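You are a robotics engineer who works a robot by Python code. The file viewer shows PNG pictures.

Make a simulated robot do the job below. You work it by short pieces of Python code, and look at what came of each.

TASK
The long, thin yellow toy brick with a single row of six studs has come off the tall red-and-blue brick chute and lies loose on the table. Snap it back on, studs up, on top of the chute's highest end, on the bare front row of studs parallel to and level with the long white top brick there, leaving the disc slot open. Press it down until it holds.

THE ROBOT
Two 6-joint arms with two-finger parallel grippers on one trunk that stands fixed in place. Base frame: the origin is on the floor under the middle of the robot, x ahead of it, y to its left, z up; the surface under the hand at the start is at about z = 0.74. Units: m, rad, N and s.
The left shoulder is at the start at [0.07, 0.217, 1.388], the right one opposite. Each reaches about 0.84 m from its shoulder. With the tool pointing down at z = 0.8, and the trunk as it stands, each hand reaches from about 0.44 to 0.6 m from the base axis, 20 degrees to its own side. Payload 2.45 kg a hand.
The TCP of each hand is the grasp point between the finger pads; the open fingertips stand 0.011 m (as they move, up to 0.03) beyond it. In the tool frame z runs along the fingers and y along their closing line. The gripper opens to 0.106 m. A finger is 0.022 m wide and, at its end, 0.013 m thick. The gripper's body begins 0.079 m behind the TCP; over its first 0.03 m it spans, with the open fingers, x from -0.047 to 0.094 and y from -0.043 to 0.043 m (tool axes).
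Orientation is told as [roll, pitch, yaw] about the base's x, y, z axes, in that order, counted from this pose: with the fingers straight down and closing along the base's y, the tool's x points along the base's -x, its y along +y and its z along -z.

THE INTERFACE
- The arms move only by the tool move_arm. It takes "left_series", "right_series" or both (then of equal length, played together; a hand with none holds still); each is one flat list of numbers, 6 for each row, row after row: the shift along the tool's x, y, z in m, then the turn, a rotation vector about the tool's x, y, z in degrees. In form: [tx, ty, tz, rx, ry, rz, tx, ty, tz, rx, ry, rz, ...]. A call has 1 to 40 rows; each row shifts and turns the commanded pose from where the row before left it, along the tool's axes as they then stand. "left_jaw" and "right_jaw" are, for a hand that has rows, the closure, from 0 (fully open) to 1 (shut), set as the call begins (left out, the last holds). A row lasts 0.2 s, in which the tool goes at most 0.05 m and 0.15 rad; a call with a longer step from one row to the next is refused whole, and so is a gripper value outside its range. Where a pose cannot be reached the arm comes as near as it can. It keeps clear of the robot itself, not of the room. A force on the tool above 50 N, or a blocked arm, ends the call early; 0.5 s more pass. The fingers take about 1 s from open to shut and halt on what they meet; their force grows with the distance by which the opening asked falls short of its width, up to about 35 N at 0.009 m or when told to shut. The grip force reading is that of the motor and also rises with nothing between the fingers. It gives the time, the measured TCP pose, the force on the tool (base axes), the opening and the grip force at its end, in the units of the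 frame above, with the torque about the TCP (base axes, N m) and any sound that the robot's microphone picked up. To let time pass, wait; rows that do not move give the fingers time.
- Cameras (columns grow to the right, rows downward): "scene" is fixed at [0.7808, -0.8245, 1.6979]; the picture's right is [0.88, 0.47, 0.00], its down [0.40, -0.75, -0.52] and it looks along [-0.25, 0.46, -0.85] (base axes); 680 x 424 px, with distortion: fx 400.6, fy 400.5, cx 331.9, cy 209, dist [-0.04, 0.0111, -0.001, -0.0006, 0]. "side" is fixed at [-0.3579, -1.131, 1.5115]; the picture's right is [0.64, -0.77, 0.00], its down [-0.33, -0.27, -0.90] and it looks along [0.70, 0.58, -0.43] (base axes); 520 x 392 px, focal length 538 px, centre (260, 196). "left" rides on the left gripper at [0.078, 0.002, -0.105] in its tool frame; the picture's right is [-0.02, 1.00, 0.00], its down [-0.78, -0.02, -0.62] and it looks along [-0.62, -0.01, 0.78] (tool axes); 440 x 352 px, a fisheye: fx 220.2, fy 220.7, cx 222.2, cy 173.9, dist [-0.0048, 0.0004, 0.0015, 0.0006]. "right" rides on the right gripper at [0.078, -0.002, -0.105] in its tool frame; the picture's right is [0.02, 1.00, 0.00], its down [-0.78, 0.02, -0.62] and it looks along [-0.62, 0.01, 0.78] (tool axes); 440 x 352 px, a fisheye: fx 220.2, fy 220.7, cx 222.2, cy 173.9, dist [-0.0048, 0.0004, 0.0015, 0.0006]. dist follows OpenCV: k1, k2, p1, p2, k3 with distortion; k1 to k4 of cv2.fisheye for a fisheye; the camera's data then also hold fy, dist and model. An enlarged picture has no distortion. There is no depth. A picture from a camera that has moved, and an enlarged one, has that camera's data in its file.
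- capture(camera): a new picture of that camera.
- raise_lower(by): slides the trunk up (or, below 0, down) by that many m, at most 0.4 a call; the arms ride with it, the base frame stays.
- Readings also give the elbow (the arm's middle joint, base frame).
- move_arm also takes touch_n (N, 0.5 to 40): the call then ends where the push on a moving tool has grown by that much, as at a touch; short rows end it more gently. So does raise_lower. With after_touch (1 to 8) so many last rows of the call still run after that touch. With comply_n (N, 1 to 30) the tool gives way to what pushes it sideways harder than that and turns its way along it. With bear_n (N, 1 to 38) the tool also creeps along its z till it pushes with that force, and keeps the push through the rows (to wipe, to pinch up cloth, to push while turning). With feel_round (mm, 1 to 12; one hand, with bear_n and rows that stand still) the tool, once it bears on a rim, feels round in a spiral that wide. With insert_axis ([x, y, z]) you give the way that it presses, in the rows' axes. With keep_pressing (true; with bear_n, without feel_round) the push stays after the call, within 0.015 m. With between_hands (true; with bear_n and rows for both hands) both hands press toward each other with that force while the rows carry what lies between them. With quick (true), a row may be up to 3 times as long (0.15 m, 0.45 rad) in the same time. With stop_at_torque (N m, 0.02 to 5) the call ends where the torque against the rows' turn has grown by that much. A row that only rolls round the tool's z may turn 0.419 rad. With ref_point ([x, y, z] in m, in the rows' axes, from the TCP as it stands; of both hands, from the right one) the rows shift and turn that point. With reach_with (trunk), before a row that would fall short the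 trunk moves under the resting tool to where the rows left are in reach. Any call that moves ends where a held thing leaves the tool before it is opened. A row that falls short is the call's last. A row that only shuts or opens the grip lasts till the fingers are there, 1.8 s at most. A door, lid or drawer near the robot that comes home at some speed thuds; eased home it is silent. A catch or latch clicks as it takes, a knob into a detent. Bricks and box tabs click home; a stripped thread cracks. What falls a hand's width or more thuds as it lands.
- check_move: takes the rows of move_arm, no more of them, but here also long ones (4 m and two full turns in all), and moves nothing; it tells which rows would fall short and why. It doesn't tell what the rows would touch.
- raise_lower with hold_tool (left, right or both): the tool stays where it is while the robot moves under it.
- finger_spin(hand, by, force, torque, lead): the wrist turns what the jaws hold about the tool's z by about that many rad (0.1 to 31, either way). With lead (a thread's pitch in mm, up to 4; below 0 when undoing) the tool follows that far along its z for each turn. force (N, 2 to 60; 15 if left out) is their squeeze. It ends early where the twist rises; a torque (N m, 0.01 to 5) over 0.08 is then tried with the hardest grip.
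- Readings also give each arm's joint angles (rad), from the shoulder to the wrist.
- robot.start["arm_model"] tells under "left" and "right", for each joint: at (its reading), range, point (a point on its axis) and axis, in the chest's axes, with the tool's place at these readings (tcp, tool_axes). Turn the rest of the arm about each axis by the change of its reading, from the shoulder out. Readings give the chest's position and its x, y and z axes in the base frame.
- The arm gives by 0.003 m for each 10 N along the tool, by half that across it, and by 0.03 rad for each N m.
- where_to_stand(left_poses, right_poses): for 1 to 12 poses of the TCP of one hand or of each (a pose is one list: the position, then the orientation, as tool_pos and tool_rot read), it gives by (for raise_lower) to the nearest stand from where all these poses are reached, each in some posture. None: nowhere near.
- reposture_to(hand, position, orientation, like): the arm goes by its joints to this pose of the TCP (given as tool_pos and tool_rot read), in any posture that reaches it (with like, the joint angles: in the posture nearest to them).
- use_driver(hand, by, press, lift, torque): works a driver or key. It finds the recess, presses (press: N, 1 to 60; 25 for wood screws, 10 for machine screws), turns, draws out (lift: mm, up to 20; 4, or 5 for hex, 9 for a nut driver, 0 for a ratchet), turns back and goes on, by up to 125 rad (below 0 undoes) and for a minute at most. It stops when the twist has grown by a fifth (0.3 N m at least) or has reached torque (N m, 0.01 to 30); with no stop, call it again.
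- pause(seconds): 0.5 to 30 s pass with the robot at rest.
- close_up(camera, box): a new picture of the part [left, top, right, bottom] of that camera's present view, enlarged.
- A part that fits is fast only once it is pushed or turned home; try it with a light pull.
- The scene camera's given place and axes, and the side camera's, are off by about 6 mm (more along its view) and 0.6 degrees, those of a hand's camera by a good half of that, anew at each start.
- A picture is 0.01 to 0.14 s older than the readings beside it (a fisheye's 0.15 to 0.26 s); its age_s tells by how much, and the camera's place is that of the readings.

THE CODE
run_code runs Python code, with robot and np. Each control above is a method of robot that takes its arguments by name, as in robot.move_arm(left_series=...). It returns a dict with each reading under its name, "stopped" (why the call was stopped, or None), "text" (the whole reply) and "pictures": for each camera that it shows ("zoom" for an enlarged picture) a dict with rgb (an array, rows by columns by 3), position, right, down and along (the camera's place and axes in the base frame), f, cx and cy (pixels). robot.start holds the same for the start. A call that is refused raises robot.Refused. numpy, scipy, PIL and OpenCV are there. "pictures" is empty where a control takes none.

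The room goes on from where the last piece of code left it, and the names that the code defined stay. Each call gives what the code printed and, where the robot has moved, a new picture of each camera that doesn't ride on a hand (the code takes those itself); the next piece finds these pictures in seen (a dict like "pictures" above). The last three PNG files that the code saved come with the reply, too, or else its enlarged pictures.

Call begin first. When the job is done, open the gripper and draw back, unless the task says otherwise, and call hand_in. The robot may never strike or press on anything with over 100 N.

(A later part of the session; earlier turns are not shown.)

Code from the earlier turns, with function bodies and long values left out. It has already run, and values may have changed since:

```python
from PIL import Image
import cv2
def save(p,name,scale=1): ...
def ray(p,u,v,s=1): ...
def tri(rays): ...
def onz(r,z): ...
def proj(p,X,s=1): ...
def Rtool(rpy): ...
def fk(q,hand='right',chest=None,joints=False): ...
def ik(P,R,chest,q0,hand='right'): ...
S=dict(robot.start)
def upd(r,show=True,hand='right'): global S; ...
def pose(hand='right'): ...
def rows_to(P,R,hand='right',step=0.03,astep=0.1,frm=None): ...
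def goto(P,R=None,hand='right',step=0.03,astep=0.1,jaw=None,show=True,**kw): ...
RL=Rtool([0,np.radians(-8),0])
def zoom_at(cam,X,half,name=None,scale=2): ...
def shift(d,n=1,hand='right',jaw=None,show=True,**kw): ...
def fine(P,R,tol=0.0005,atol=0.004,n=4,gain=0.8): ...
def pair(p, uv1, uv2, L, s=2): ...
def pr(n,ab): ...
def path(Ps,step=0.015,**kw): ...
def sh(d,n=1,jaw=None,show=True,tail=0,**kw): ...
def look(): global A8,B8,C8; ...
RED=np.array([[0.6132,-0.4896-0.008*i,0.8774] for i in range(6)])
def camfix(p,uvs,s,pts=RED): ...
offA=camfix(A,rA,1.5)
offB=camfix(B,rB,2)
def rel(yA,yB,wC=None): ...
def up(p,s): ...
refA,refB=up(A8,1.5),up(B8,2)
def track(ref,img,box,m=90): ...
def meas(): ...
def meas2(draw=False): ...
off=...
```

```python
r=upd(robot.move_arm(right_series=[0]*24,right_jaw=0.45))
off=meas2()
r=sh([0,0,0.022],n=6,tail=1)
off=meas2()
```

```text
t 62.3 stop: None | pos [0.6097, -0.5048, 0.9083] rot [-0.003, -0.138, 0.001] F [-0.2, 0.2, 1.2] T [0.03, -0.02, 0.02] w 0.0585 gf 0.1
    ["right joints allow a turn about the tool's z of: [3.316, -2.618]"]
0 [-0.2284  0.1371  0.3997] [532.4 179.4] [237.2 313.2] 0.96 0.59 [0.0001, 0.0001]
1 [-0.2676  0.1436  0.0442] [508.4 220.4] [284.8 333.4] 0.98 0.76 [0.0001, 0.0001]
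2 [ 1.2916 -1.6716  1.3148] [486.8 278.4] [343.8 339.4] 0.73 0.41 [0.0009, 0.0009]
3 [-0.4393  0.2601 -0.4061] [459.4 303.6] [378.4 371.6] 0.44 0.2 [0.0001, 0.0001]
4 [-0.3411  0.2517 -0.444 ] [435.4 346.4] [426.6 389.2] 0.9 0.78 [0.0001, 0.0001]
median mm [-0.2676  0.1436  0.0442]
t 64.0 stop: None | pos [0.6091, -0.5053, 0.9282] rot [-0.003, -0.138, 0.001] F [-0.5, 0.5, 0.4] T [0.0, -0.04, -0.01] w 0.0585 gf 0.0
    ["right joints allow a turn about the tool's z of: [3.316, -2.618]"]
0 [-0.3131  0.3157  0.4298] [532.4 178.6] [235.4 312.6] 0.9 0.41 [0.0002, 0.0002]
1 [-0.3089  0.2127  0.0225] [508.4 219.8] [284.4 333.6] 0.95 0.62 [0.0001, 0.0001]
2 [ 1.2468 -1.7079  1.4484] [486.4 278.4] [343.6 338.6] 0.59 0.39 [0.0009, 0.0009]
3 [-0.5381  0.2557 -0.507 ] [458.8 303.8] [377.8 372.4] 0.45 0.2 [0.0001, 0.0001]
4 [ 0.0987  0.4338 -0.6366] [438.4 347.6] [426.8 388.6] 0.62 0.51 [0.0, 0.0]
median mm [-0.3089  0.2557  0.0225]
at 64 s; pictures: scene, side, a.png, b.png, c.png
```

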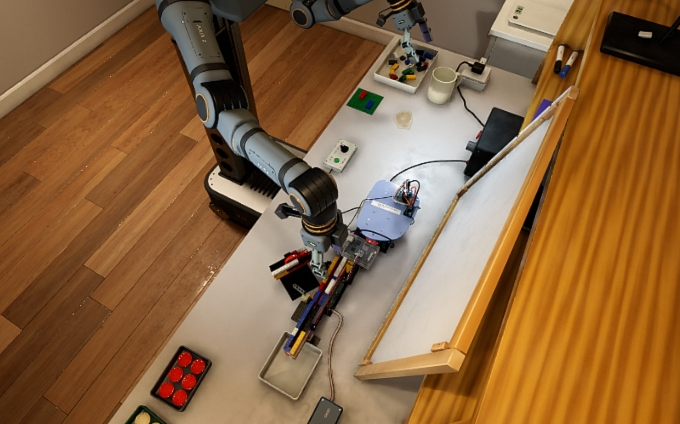

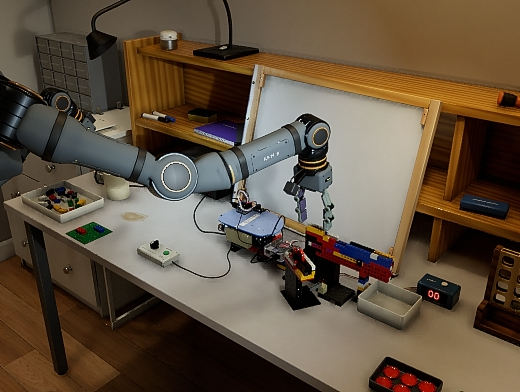

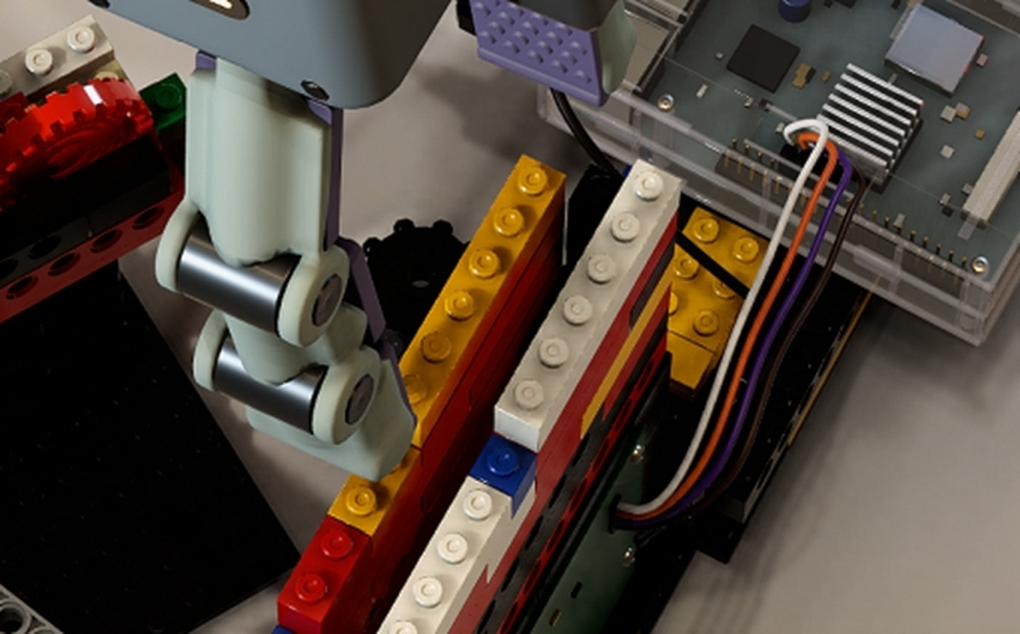

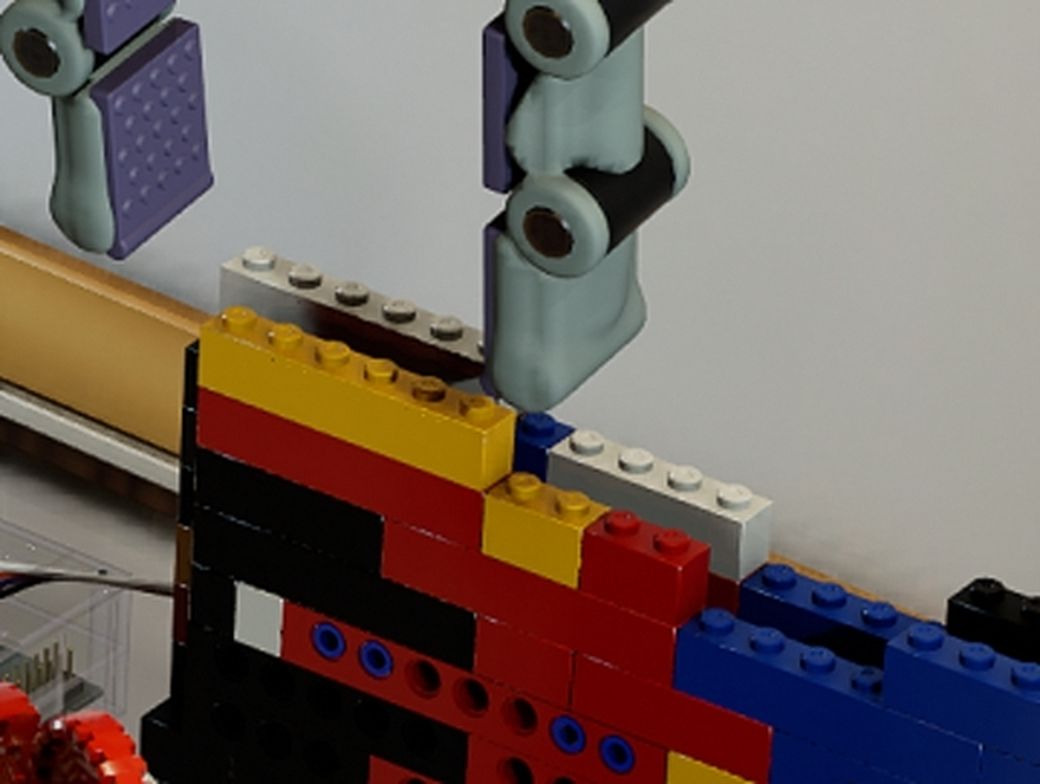

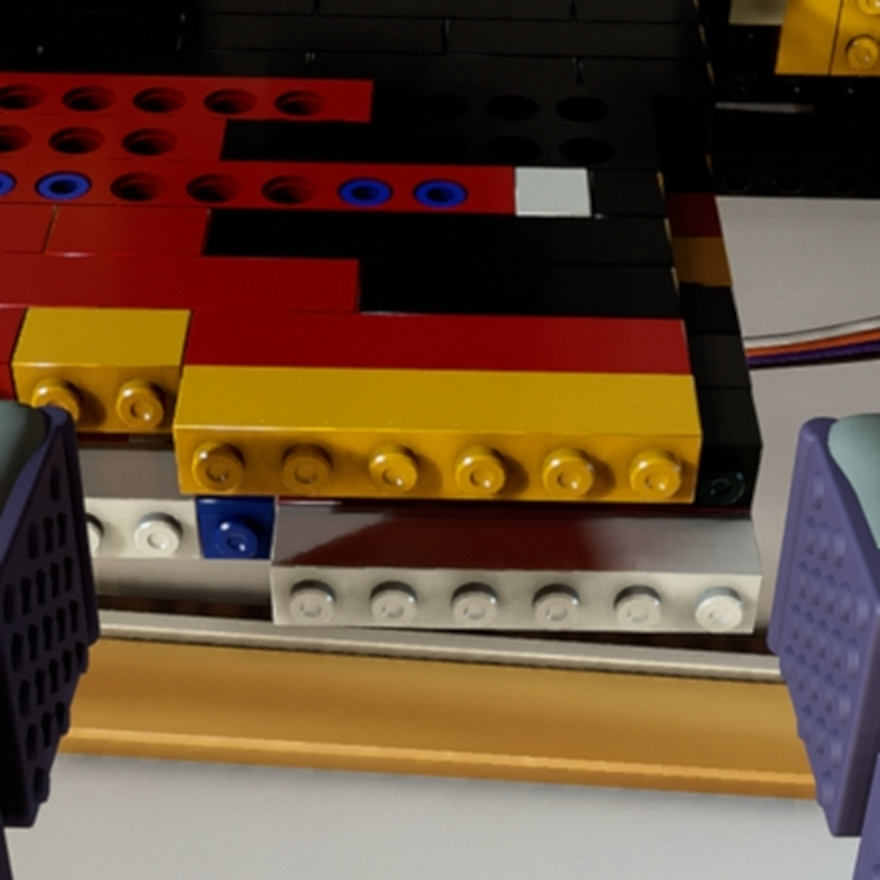

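```python
r=sh([-0.01,0,0.03],n=4)
chn=np.array(S['chest position']); q=S['right_joint angles']; ql=S['left_joint angles']
for P,pt in (([0.53,0.22,1.03],-55),([0.53,0.22,1.03],-65),([0.55,0.22,1.03],-60)):
    print(P,pt,ik(np.array(P),Rtool([0,np.radians(pt),0]),chn,ql,'left'))
RV=Rtool([0,0,0])
for dz in (-0.05,-0.07,-0.09,-0.11,-0.13):
    print(dz,[ (np.round(ik(np.array([0.61,-0.506,z]),RV,chn+[0,0,dz],q)[0][[0,3,5]],2)) for z in (0.91,0.93,0.96)], np.round(ik(pose()[0],RL,chn+[0,0,dz],q)[0],2))
print(robot.check_move(right_series=rows_to([0.61,-0.506,0.93],RV))['text'])
```

```text
t 65.2 stop: None | pos [0.6, -0.5062, 0.9591] rot [-0.005, -0.139, 0.001] F [-0.4, 0.3, -0.5] T [0.03, 0.01, 0.0] w 0.0585 gf 0.1
    ["right joints allow a turn about the tool's z of: [3.316, -2.618]"]
[0.53, 0.22, 1.03] -55 (array([ 0.0301,  0.0259,  0.    ,  2.346 ,  0.015 , -1.4186,  0.0174]), np.float64(1.5803066106924466e-07))
[0.53, 0.22, 1.03] -65 (array([-0.1115,  0.0282,  0.    ,  2.3697,  0.0094, -1.1262,  0.0214]), np.float64(1.4519477979495595e-13))
[0.55, 0.22, 1.03] -60 (array([ 0.0203,  0.0229,  0.    ,  2.2936,  0.0118, -1.2691,  0.0149]), np.float64(2.559297023708775e-11))
-0.05 [array([ 1.18,  0.46, -1.69]), array([ 1.2 ,  0.5 , -1.74]), array([ 1.24,  0.52, -1.8 ])] [ 0.96  0.6   0.    0.94  0.41 -1.84 -0.35]
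-0.07 [array([ 1.2 ,  0.5 , -1.74]), array([ 1.22,  0.52, -1.78]), array([ 1.27,  0.52, -1.83])] [ 1.    0.61  0.    0.94  0.4  -1.88 -0.36]
-0.09 [array([ 1.22,  0.52, -1.78]), array([ 1.25,  0.52, -1.82]), array([ 1.32,  0.51, -1.86])] [ 1.04  0.6   0.    0.94  0.38 -1.91 -0.36]
-0.11 [array([ 1.25,  0.52, -1.82]), array([ 1.29,  0.52, -1.85]), array([ 1.37,  0.49, -1.88])] [ 1.09  0.6   0.    0.93  0.36 -1.95 -0.37]
-0.13 [array([ 1.29,  0.52, -1.85]), array([ 1.34,  0.5 , -1.87]), array([ 1.43,  0.44, -1.89])] [ 1.14  0.6   0.    0.91  0.34 -1.98 -0.38]
every row is in reach
at 65 s; pictures: scene, side
```

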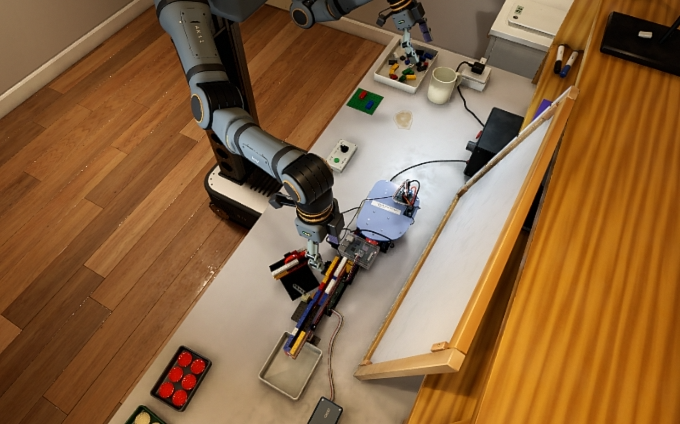

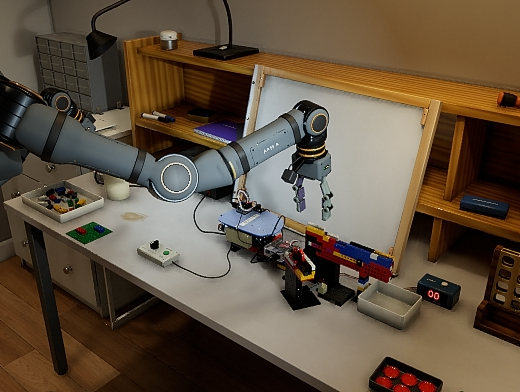

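```python
r=goto([0.53,0.22,0.995],Rtool([0,np.radians(-48),0]),'left',step=0.015)
r=sh([0,0,0.05],n=4,jaw=1.0)
r=upd(robot.raise_lower(by=-0.05)); print(r['left_tool_pos'],r['chest position'])
rows=rows_to([0.6135,-0.506,0.945],RV,step=0.005,astep=0.025,frm=(pose()[0],RL))
print(robot.check_move(right_series=rows)['text'])
r=upd(robot.move_arm(right_series=rows)); print(r['right_joint angles'])
look()
```

```text
t 66.6 stop: None | pos [0.531, 0.2191, 0.9949] rot [0.002, -0.837, -0.002] F [-0.3, -0.6, -0.8] T [0.0, -0.01, 0.01] w 0.1057 gf 0.1
    ["left joints allow a turn about the tool's z of: [2.967, -2.967]"]
t 68.0 stop: None | pos [0.5989, -0.5058, 1.0088] rot [-0.001, -0.138, 0.001] F [1.0, 0.3, 0.7] T [0.04, 0.02, 0.0] w 0.0002 gf 26.7
    ["right joints allow a turn about the tool's z of: [3.316, -2.618]"]
t 69.3 stop: None | pos [0.5991, -0.5076, 0.9584] rot [-0.001, -0.138, 0.001] F [0.0, -0.8, -0.4] T [-0.01, 0.0, 0.01] w 0.0002 gf 27.5
[0.5294, 0.2202, 0.9445] [0.0024, -0.0002, 1.1876]
every row is in reach
t 71.1 stop: None | pos [0.6145, -0.504, 0.9453] rot [0.002, 0.002, -0.003] F [-0.2, 0.2, -0.4] T [0.02, 0.01, 0.02] w 0.0002 gf 26.7
    ["right joints allow a turn about the tool's z of: [3.316, -2.443]"]
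[1.199, 0.511, 0.0, 0.557, 0.183, -1.794, -0.436]
at 71 s; pictures: scene, side, a.png, b.png, c.png
```

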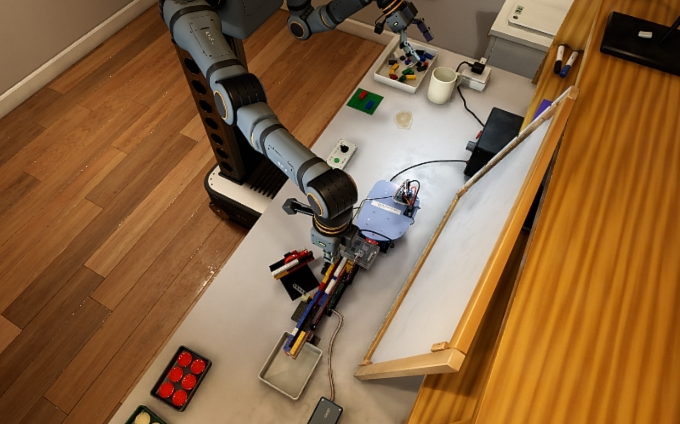

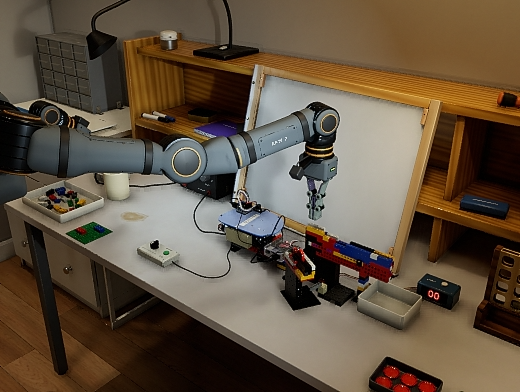

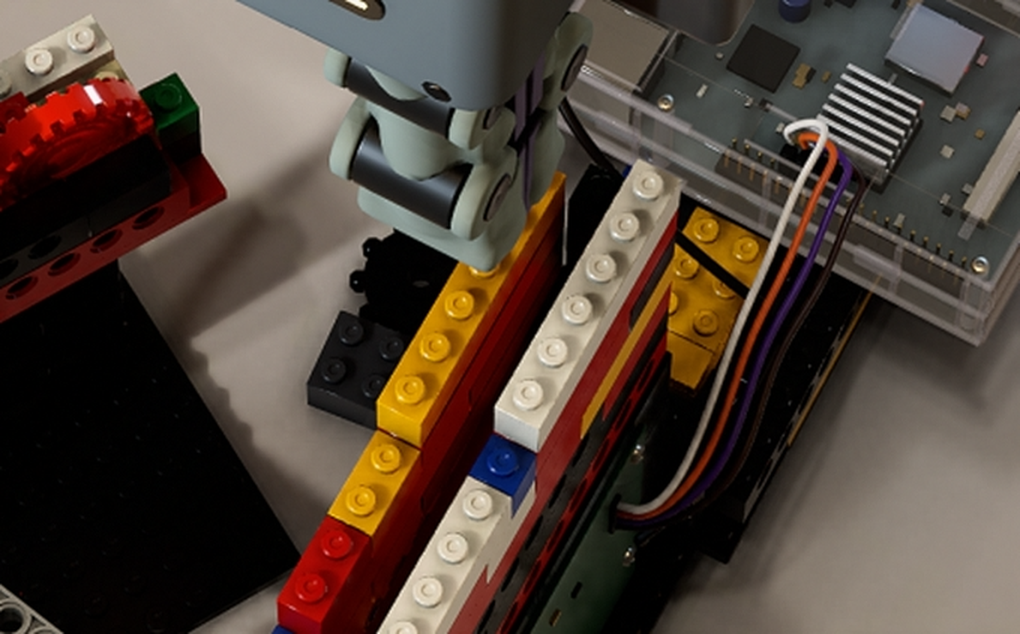

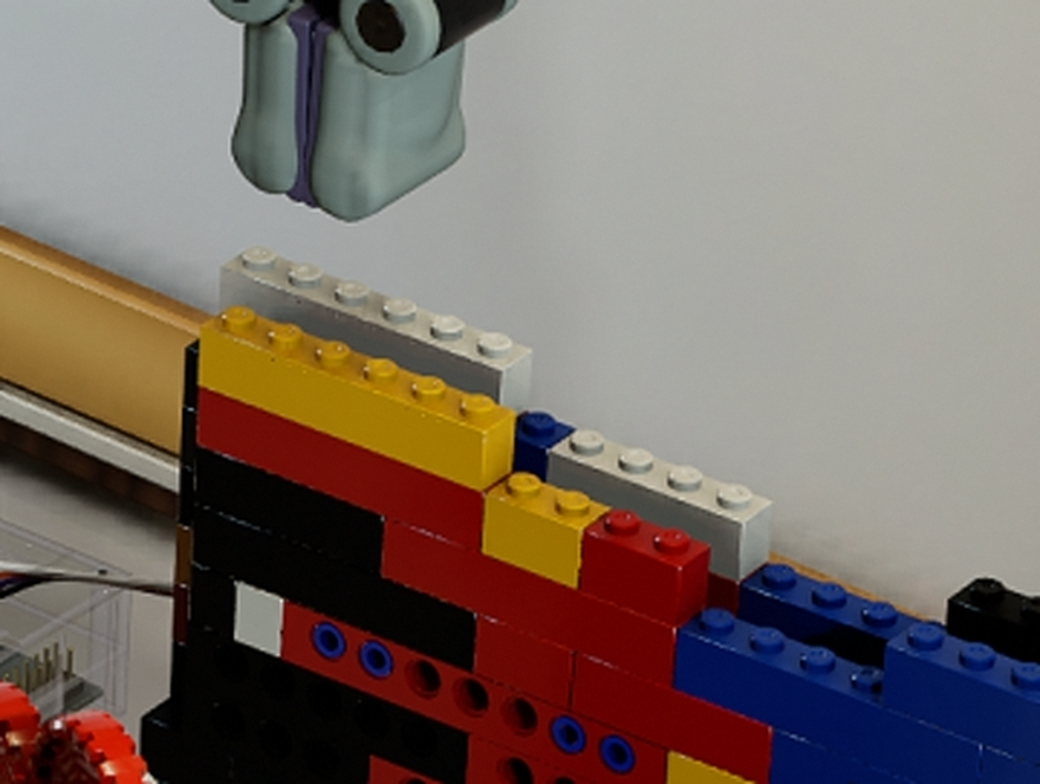

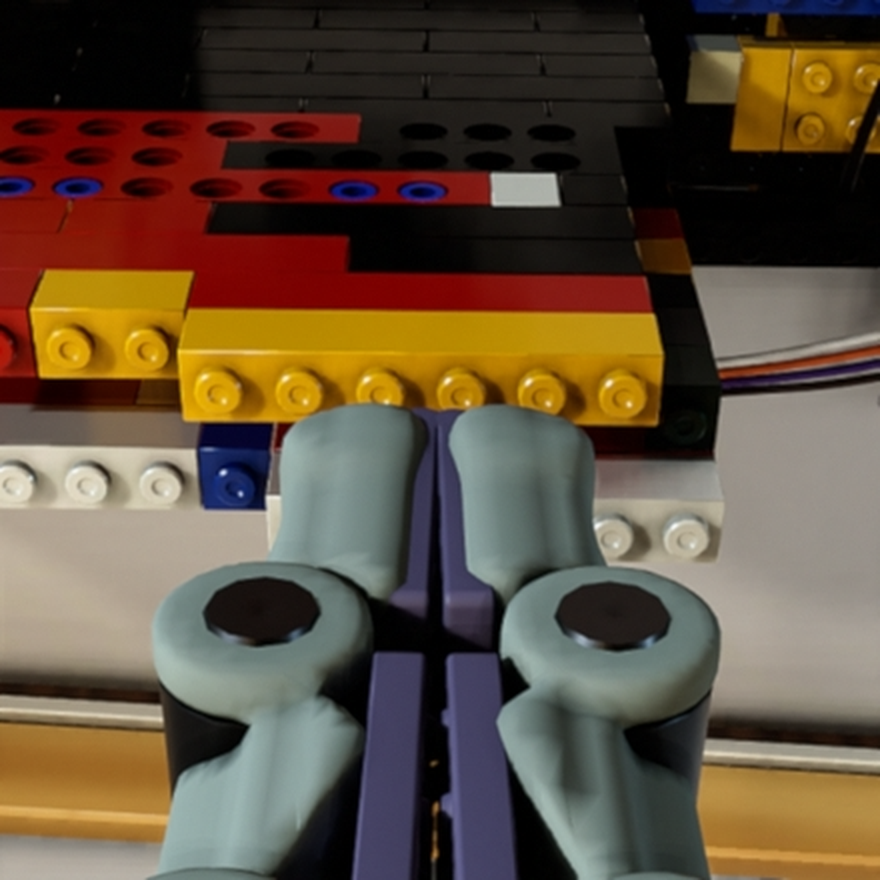

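```python
YEL=RED+[-0.0003,0.0002,0.0096]
offC=camfix(C8,[(622,394),(541,393),(461,392),(380,391),(299,390),(218,390)],2,YEL)
o,d=ray(B8,304,206,2); o2,d2=ray(C8,437,410,2)
x,e=tri([(o+offB,d),(o2+offC,d2)]); print('front corner rel. stud-top centre, mm',(x-YEL.mean(0))*1000,e)
```

```text
front corner rel. stud-top centre, mm [-12.9764   1.5289  28.7856] [0.0004, 0.0004]
at 71 s; pictures: none, as the robot has not moved
```

```python
RL_old=RL; RL=RV
r=sh([-0.0007,-0.0015,-0.024],n=6,tail=1,touch_n=3)
look()
o,d=ray(B8,304,206,2)
r=sh([0,0,-0.009],n=12,touch_n=3)
look()
```

```text
t 72.7 stop: None | pos [0.614, -0.5071, 0.9207] rot [0.002, 0.003, -0.005] F [-0.1, 0.1, -0.3] T [-0.05, 0.0, 0.0] w 0.0002 gf 27.3
    ["right joints allow a turn about the tool's z of: [3.316, -2.443]"]
t 75.8 stop: stopped in row 12 (right hand): the force on the tool changed by as much as was asked; the commanded pose now lies on the row's line, as far along as the tool got | pos [0.6138, -0.5059, 0.9168] rot [0.002, 0.002, -0.003] F [0.7, -0.3, 2.2] T [-0.02, 0.01, 0.01] w 0.0002 gf 29.4
    ["right joints allow a turn about the tool's z of: [3.316, -2.443]", "stopped in row 12 (right hand): the force on the tool changed by as much as was asked; the commanded pose now lies on the row's line, as far along as the tool got"]
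at 76 s; pictures: scene, side, a.png, b.png, c.png
```

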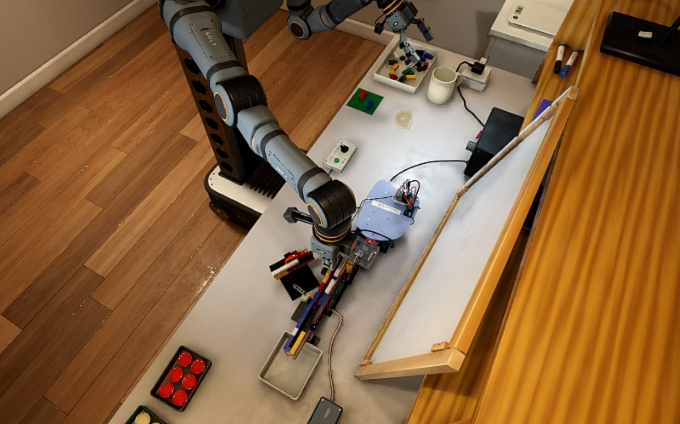

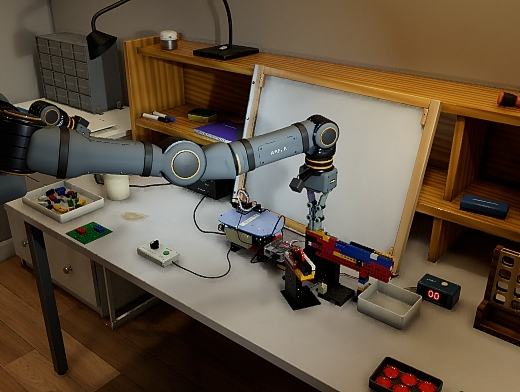

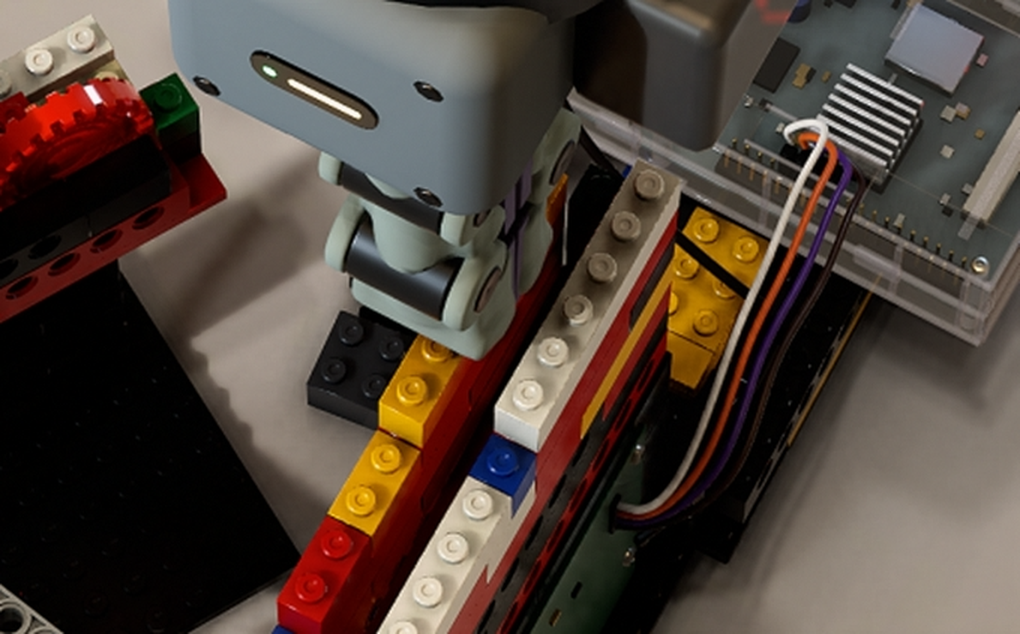

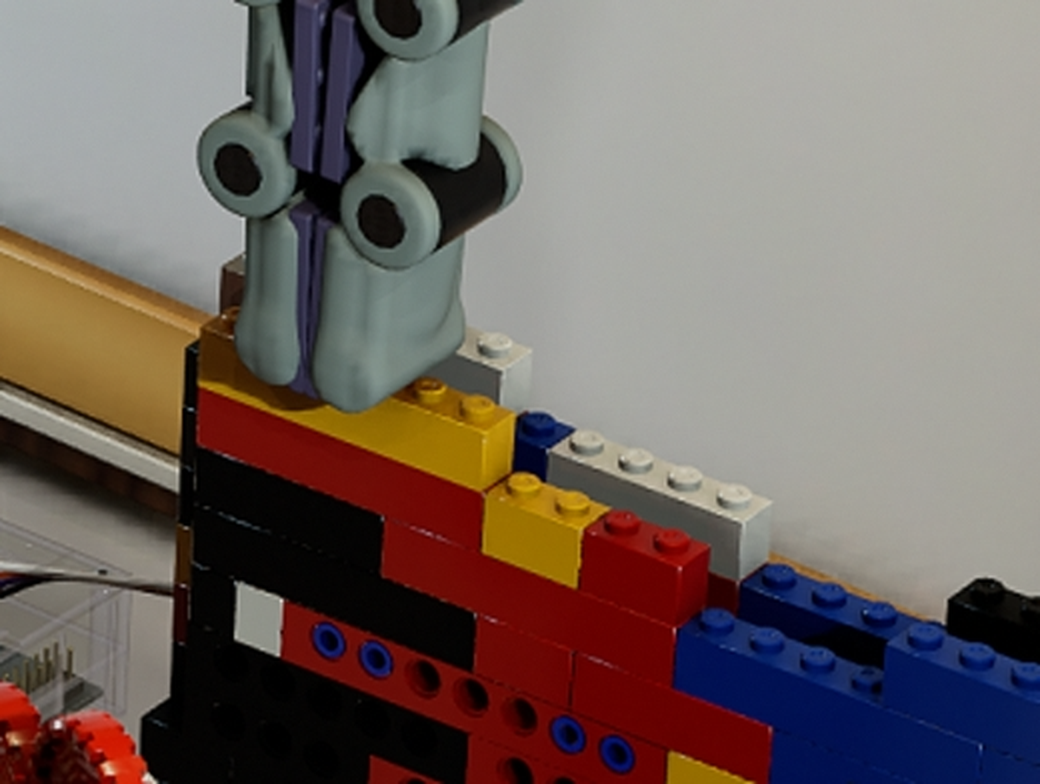

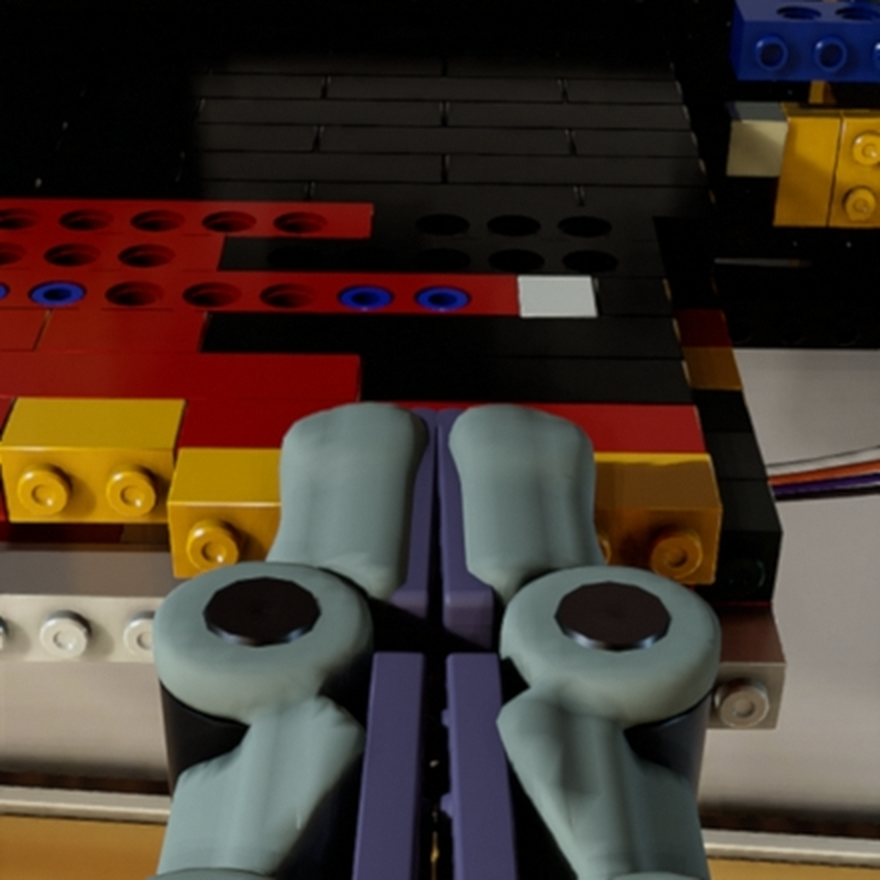

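```python
r=upd(robot.move_arm(right_series=[0]*6*12,bear_n=30))
print(r['text'])
look()
```

```text
t 78.3 stop: None | pos [0.6122, -0.5059, 0.9153] rot [-0.007, -0.015, -0.003] F [-1.5, 0.0, 28.8] T [0.02, -0.1, 0.02] w 0.0002 gf 28.8
    ["right joints allow a turn about the tool's z of: [3.316, -2.443]"]
time_s: 78.3
left_tool_pos: [0.5283, 0.2227, 0.9465]
left_tool_rot: [-0.005, -0.839, 0.002]
left_contact_force: [0.8, 0.0, -0.8]
left_mean force: [0.02, 0.02, -0.06]
left_ft_torque: [0.0, -0.01, 0.01]
left_grip_width: 0.1057
left_grip_force: 0.0
left_joint angles: [0.038, 0.033, 0.0, 2.281, 0.024, -1.482, 0.023]
left_elbow: [0.1102, 0.2254, 0.8945]
right_tool_pos: [0.6122, -0.5059, 0.9153]
right_tool_rot: [-0.007, -0.015, -0.003]
right_contact_force: [-1.5, 0.0, 28.8]
right_mean force: [-0.52, -1.39, 23.77]
right_ft_torque: [0.02, -0.1, 0.02]
right_grip_width: 0.0002
right_grip_force: 28.8
right_joint angles: [1.187, 0.506, 0.0, 0.471, 0.185, -1.686, -0.447]
right_elbow: [0.3235, -0.3623, 1.1176]
right joints allow a turn about the tool's z of: [3.316, -2.443]
trunk travel left (down, up): [-0.661, 0.279]
chest position: [-0.0015, 0.0026, 1.188]
chest axes: [[1.0, 0.0001, 0.0012], [-0.0001, 1.0, -0.0024], [-0.0012, 0.0024, 1.0]]
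at 78 s; pictures: scene, side, a.png, b.png, c.png
```

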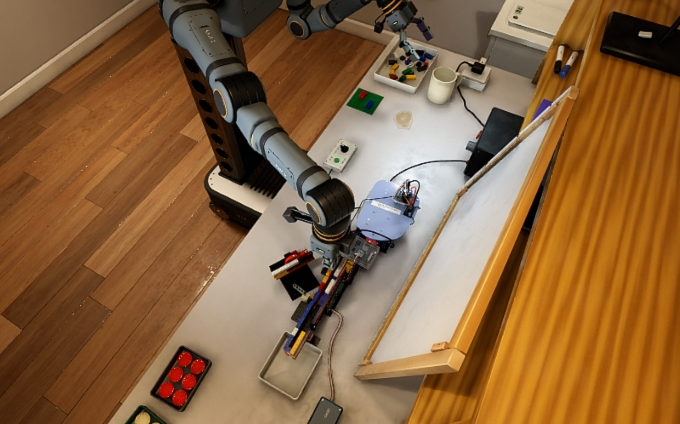

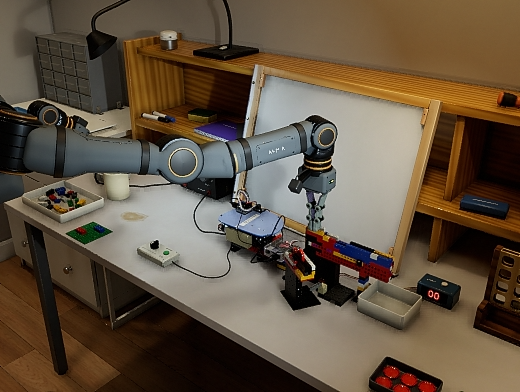

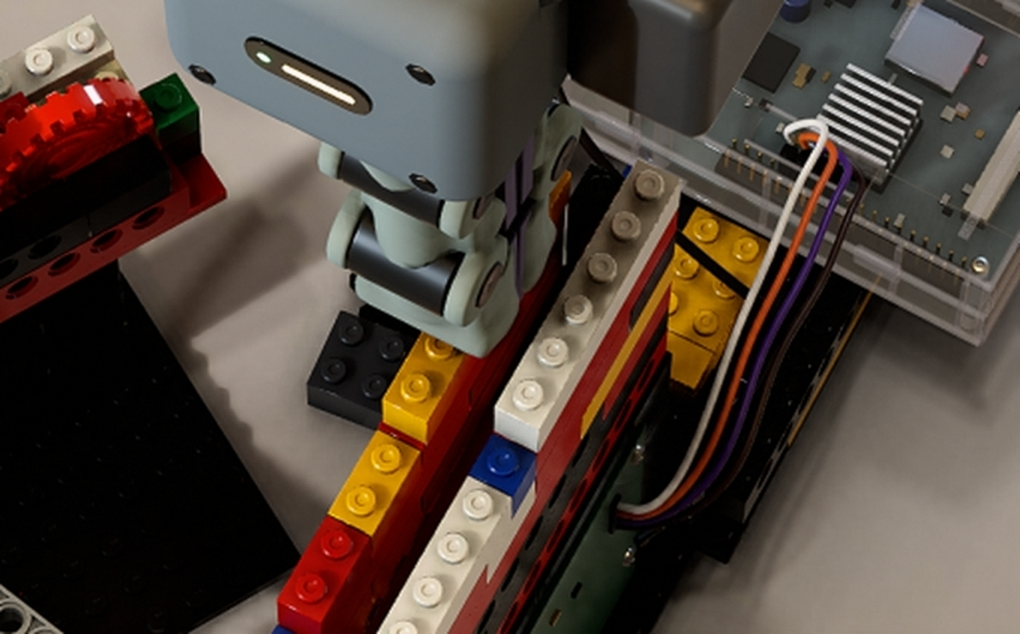

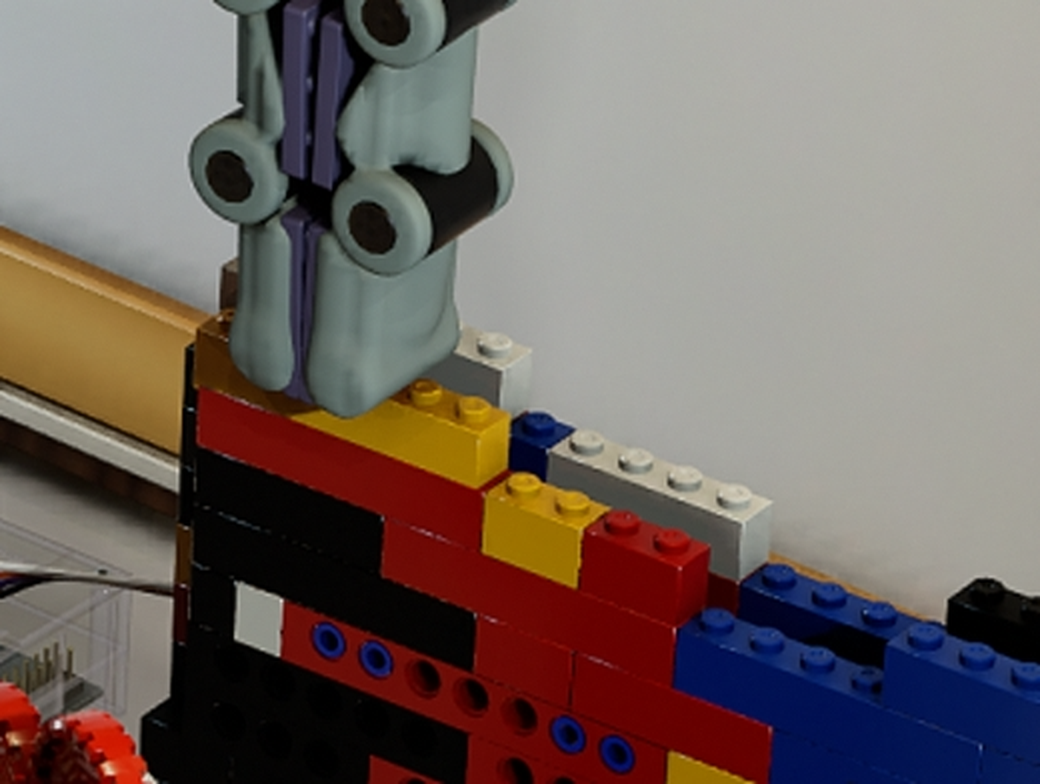

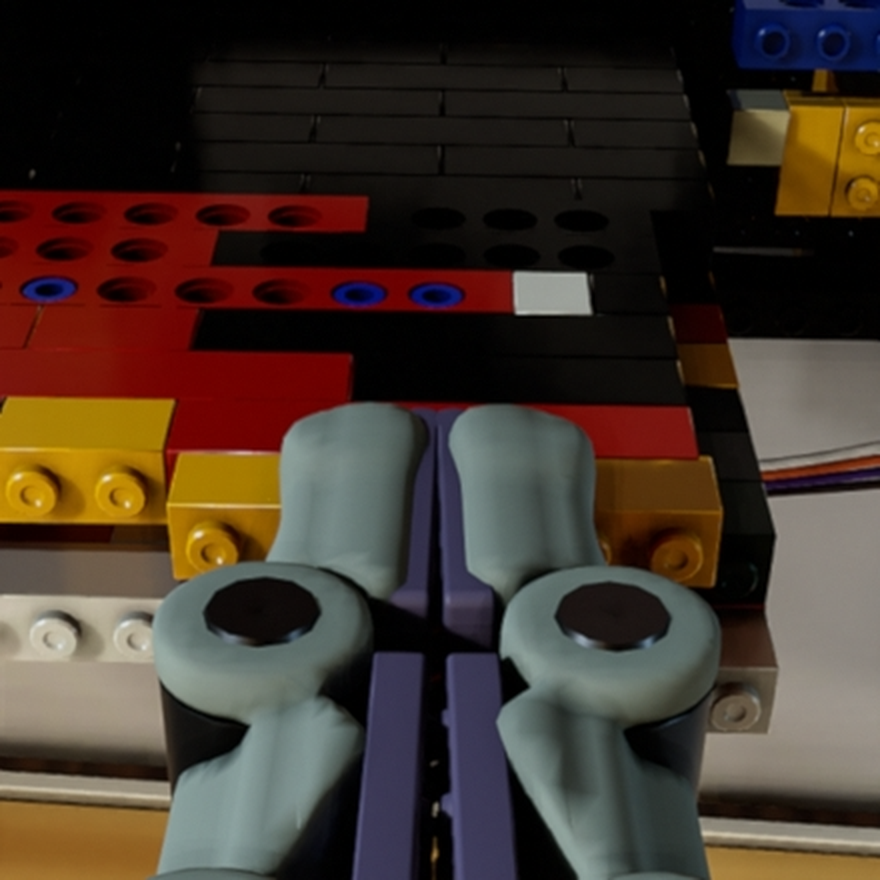

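```python
r=upd(robot.pause(seconds=0.6))
look()
def pj(p,off,X,s):
    q=dict(p); q['position']=np.array(p['position'])+off; return proj(q,X,s)
X6=RED[5]+[0,0,0.0096]
print('expected',pj(A8,offA,X6,1.5),pj(B8,offB,X6,2))
IA,IB=up(A8,1.5),up(B8,2)
ca=cv2.resize(IA[340:480,350:490],None,fx=5,fy=5,interpolation=cv2.INTER_CUBIC); cb=cv2.resize(IB[370:510,420:560],None,fx=5,fy=5,interpolation=cv2.INTER_CUBIC)
Image.fromarray(np.hstack([ca,cb])).save('d.png')
```

```text
t 78.9 stop: None | pos [0.6122, -0.5058, 0.9153] rot [-0.007, -0.015, -0.003] F [-0.3, 0.1, 29.5] T [-0.01, -0.05, 0.02] w 0.0002 gf 29.4
expected [411.8024 390.779 ] [476.9631 403.7195]
at 79 s; pictures: scene, side, b.png, c.png, d.png
```

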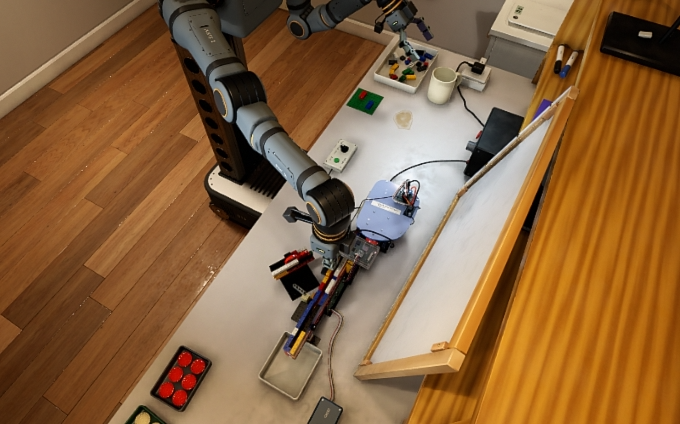

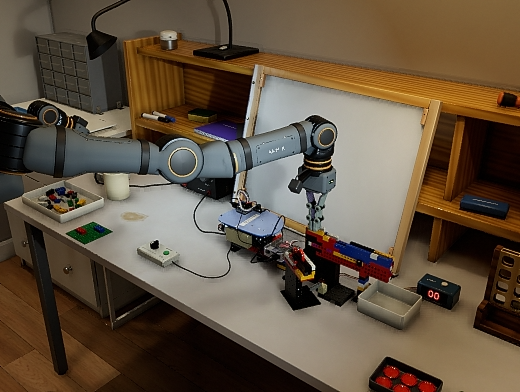

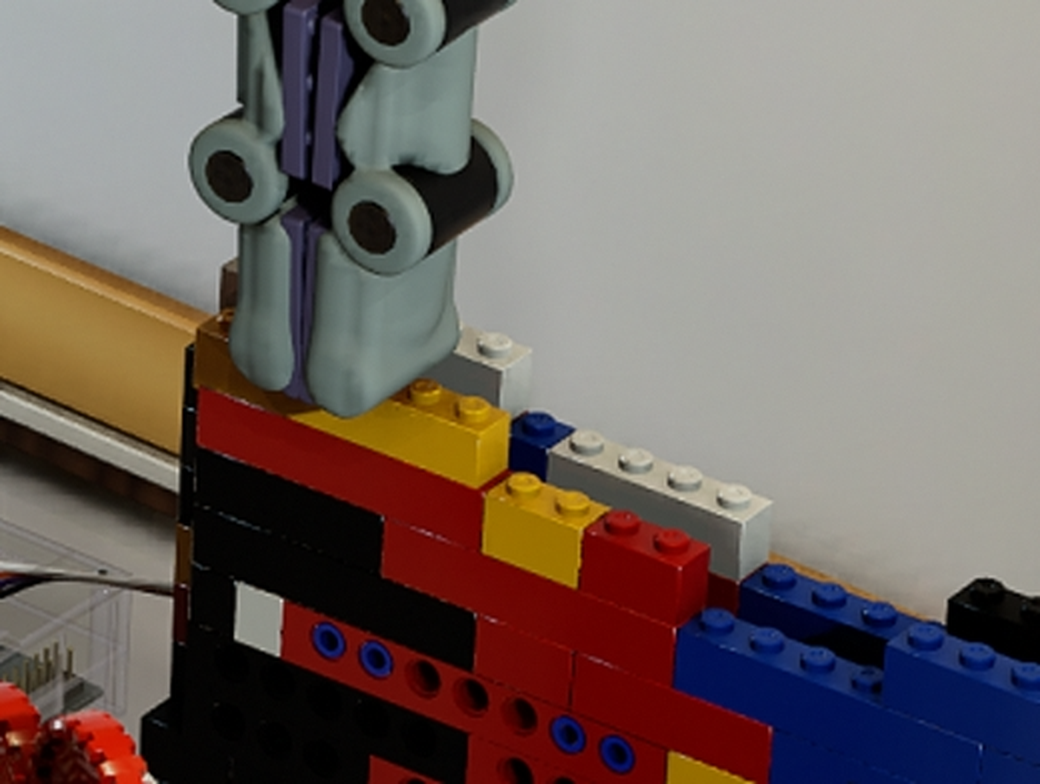

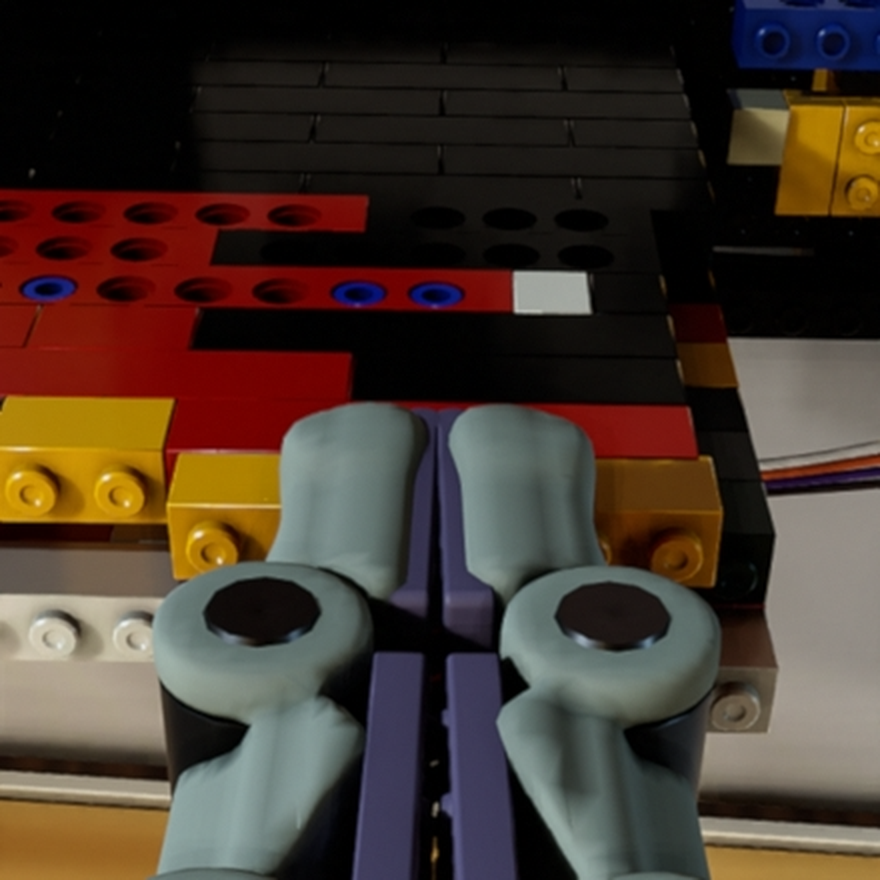

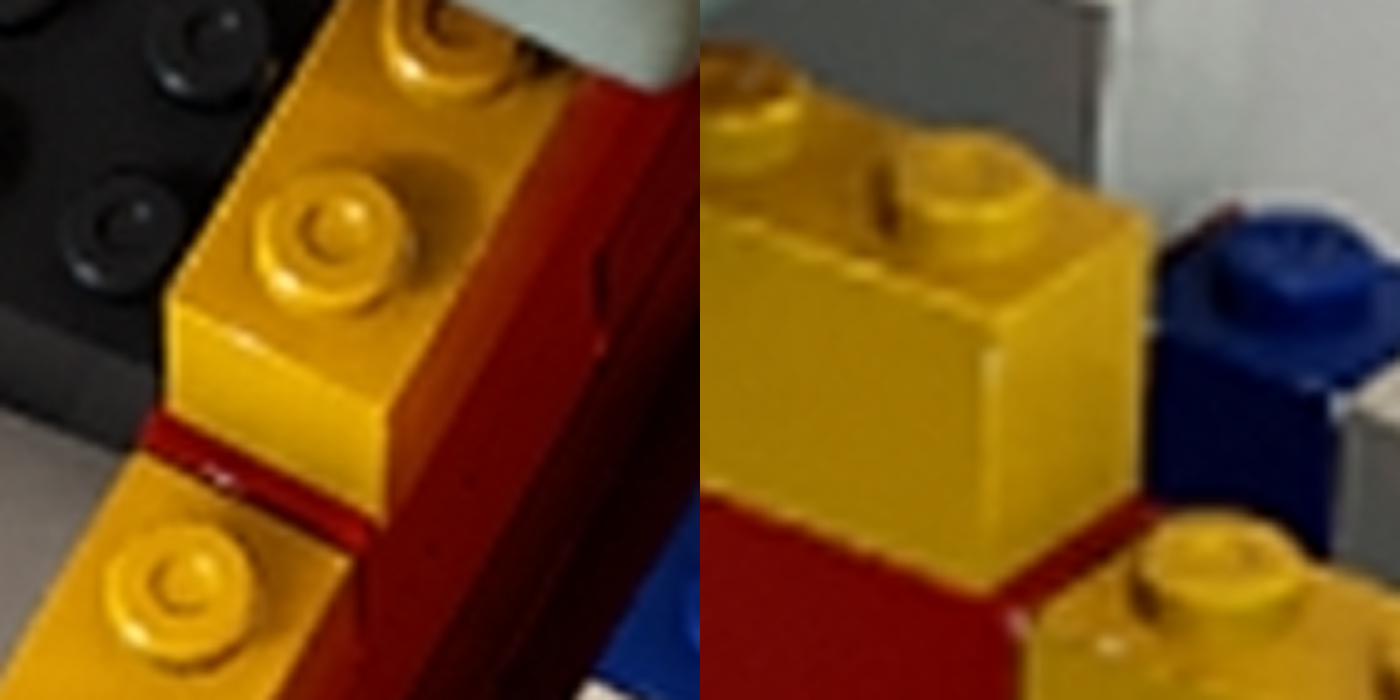

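```python
r6A,r6B=IA.copy(),IB.copy()
a6=np.array([350+328/5-0.4,340+235/5-0.4]); b6=np.array([420+(975-700)/5-0.4,370+170/5-0.4])
def meas3():
    look()
    IA,IB=up(A8,1.5),up(B8,2)
    dA,sa=track(r6A,IA,(392,365,434,425),18); dB,sb=track(r6B,IB,(455,398,506,450),18)
    o,d=ray(A8,*(a6+dA),1.5);o2,d2=ray(B8,*(b6+dB),2); x,e=tri([(o+offA,d),(o2+offB,d2)])
    print('end stud offset mm',(x-X6)*1000,round(sa,2),round(sb,2),e)
    ca=cv2.resize(IA[340:480,350:490],None,fx=4,fy=4,interpolation=cv2.INTER_CUBIC); cb=cv2.resize(IB[370:510,420:560],None,fx=4,fy=4,interpolation=cv2.INTER_CUBIC)
    Image.fromarray(np.hstack([ca,cb])).save('d.png')
    return x-X6
off=meas3()
r=sh([-0.0002,-0.0016,0],n=6,tail=2)
off=meas3()
```

```text
end stud offset mm [ 0.1652  0.749  -0.2367] 1.0 1.0 [0.0002, 0.0002]
t 80.6 stop: None | pos [0.6122, -0.5061, 0.9153] rot [-0.005, -0.014, -0.001] F [-0.8, 1.7, 28.7] T [0.02, -0.08, 0.02] w 0.0002 gf 29.1
    ["right joints allow a turn about the tool's z of: [3.316, -2.443]"]
end stud offset mm [ 0.1378  0.6001 -0.2582] 0.98 0.97 [0.0001, 0.0001]
at 81 s; pictures: scene, side, b.png, c.png, d.png
```

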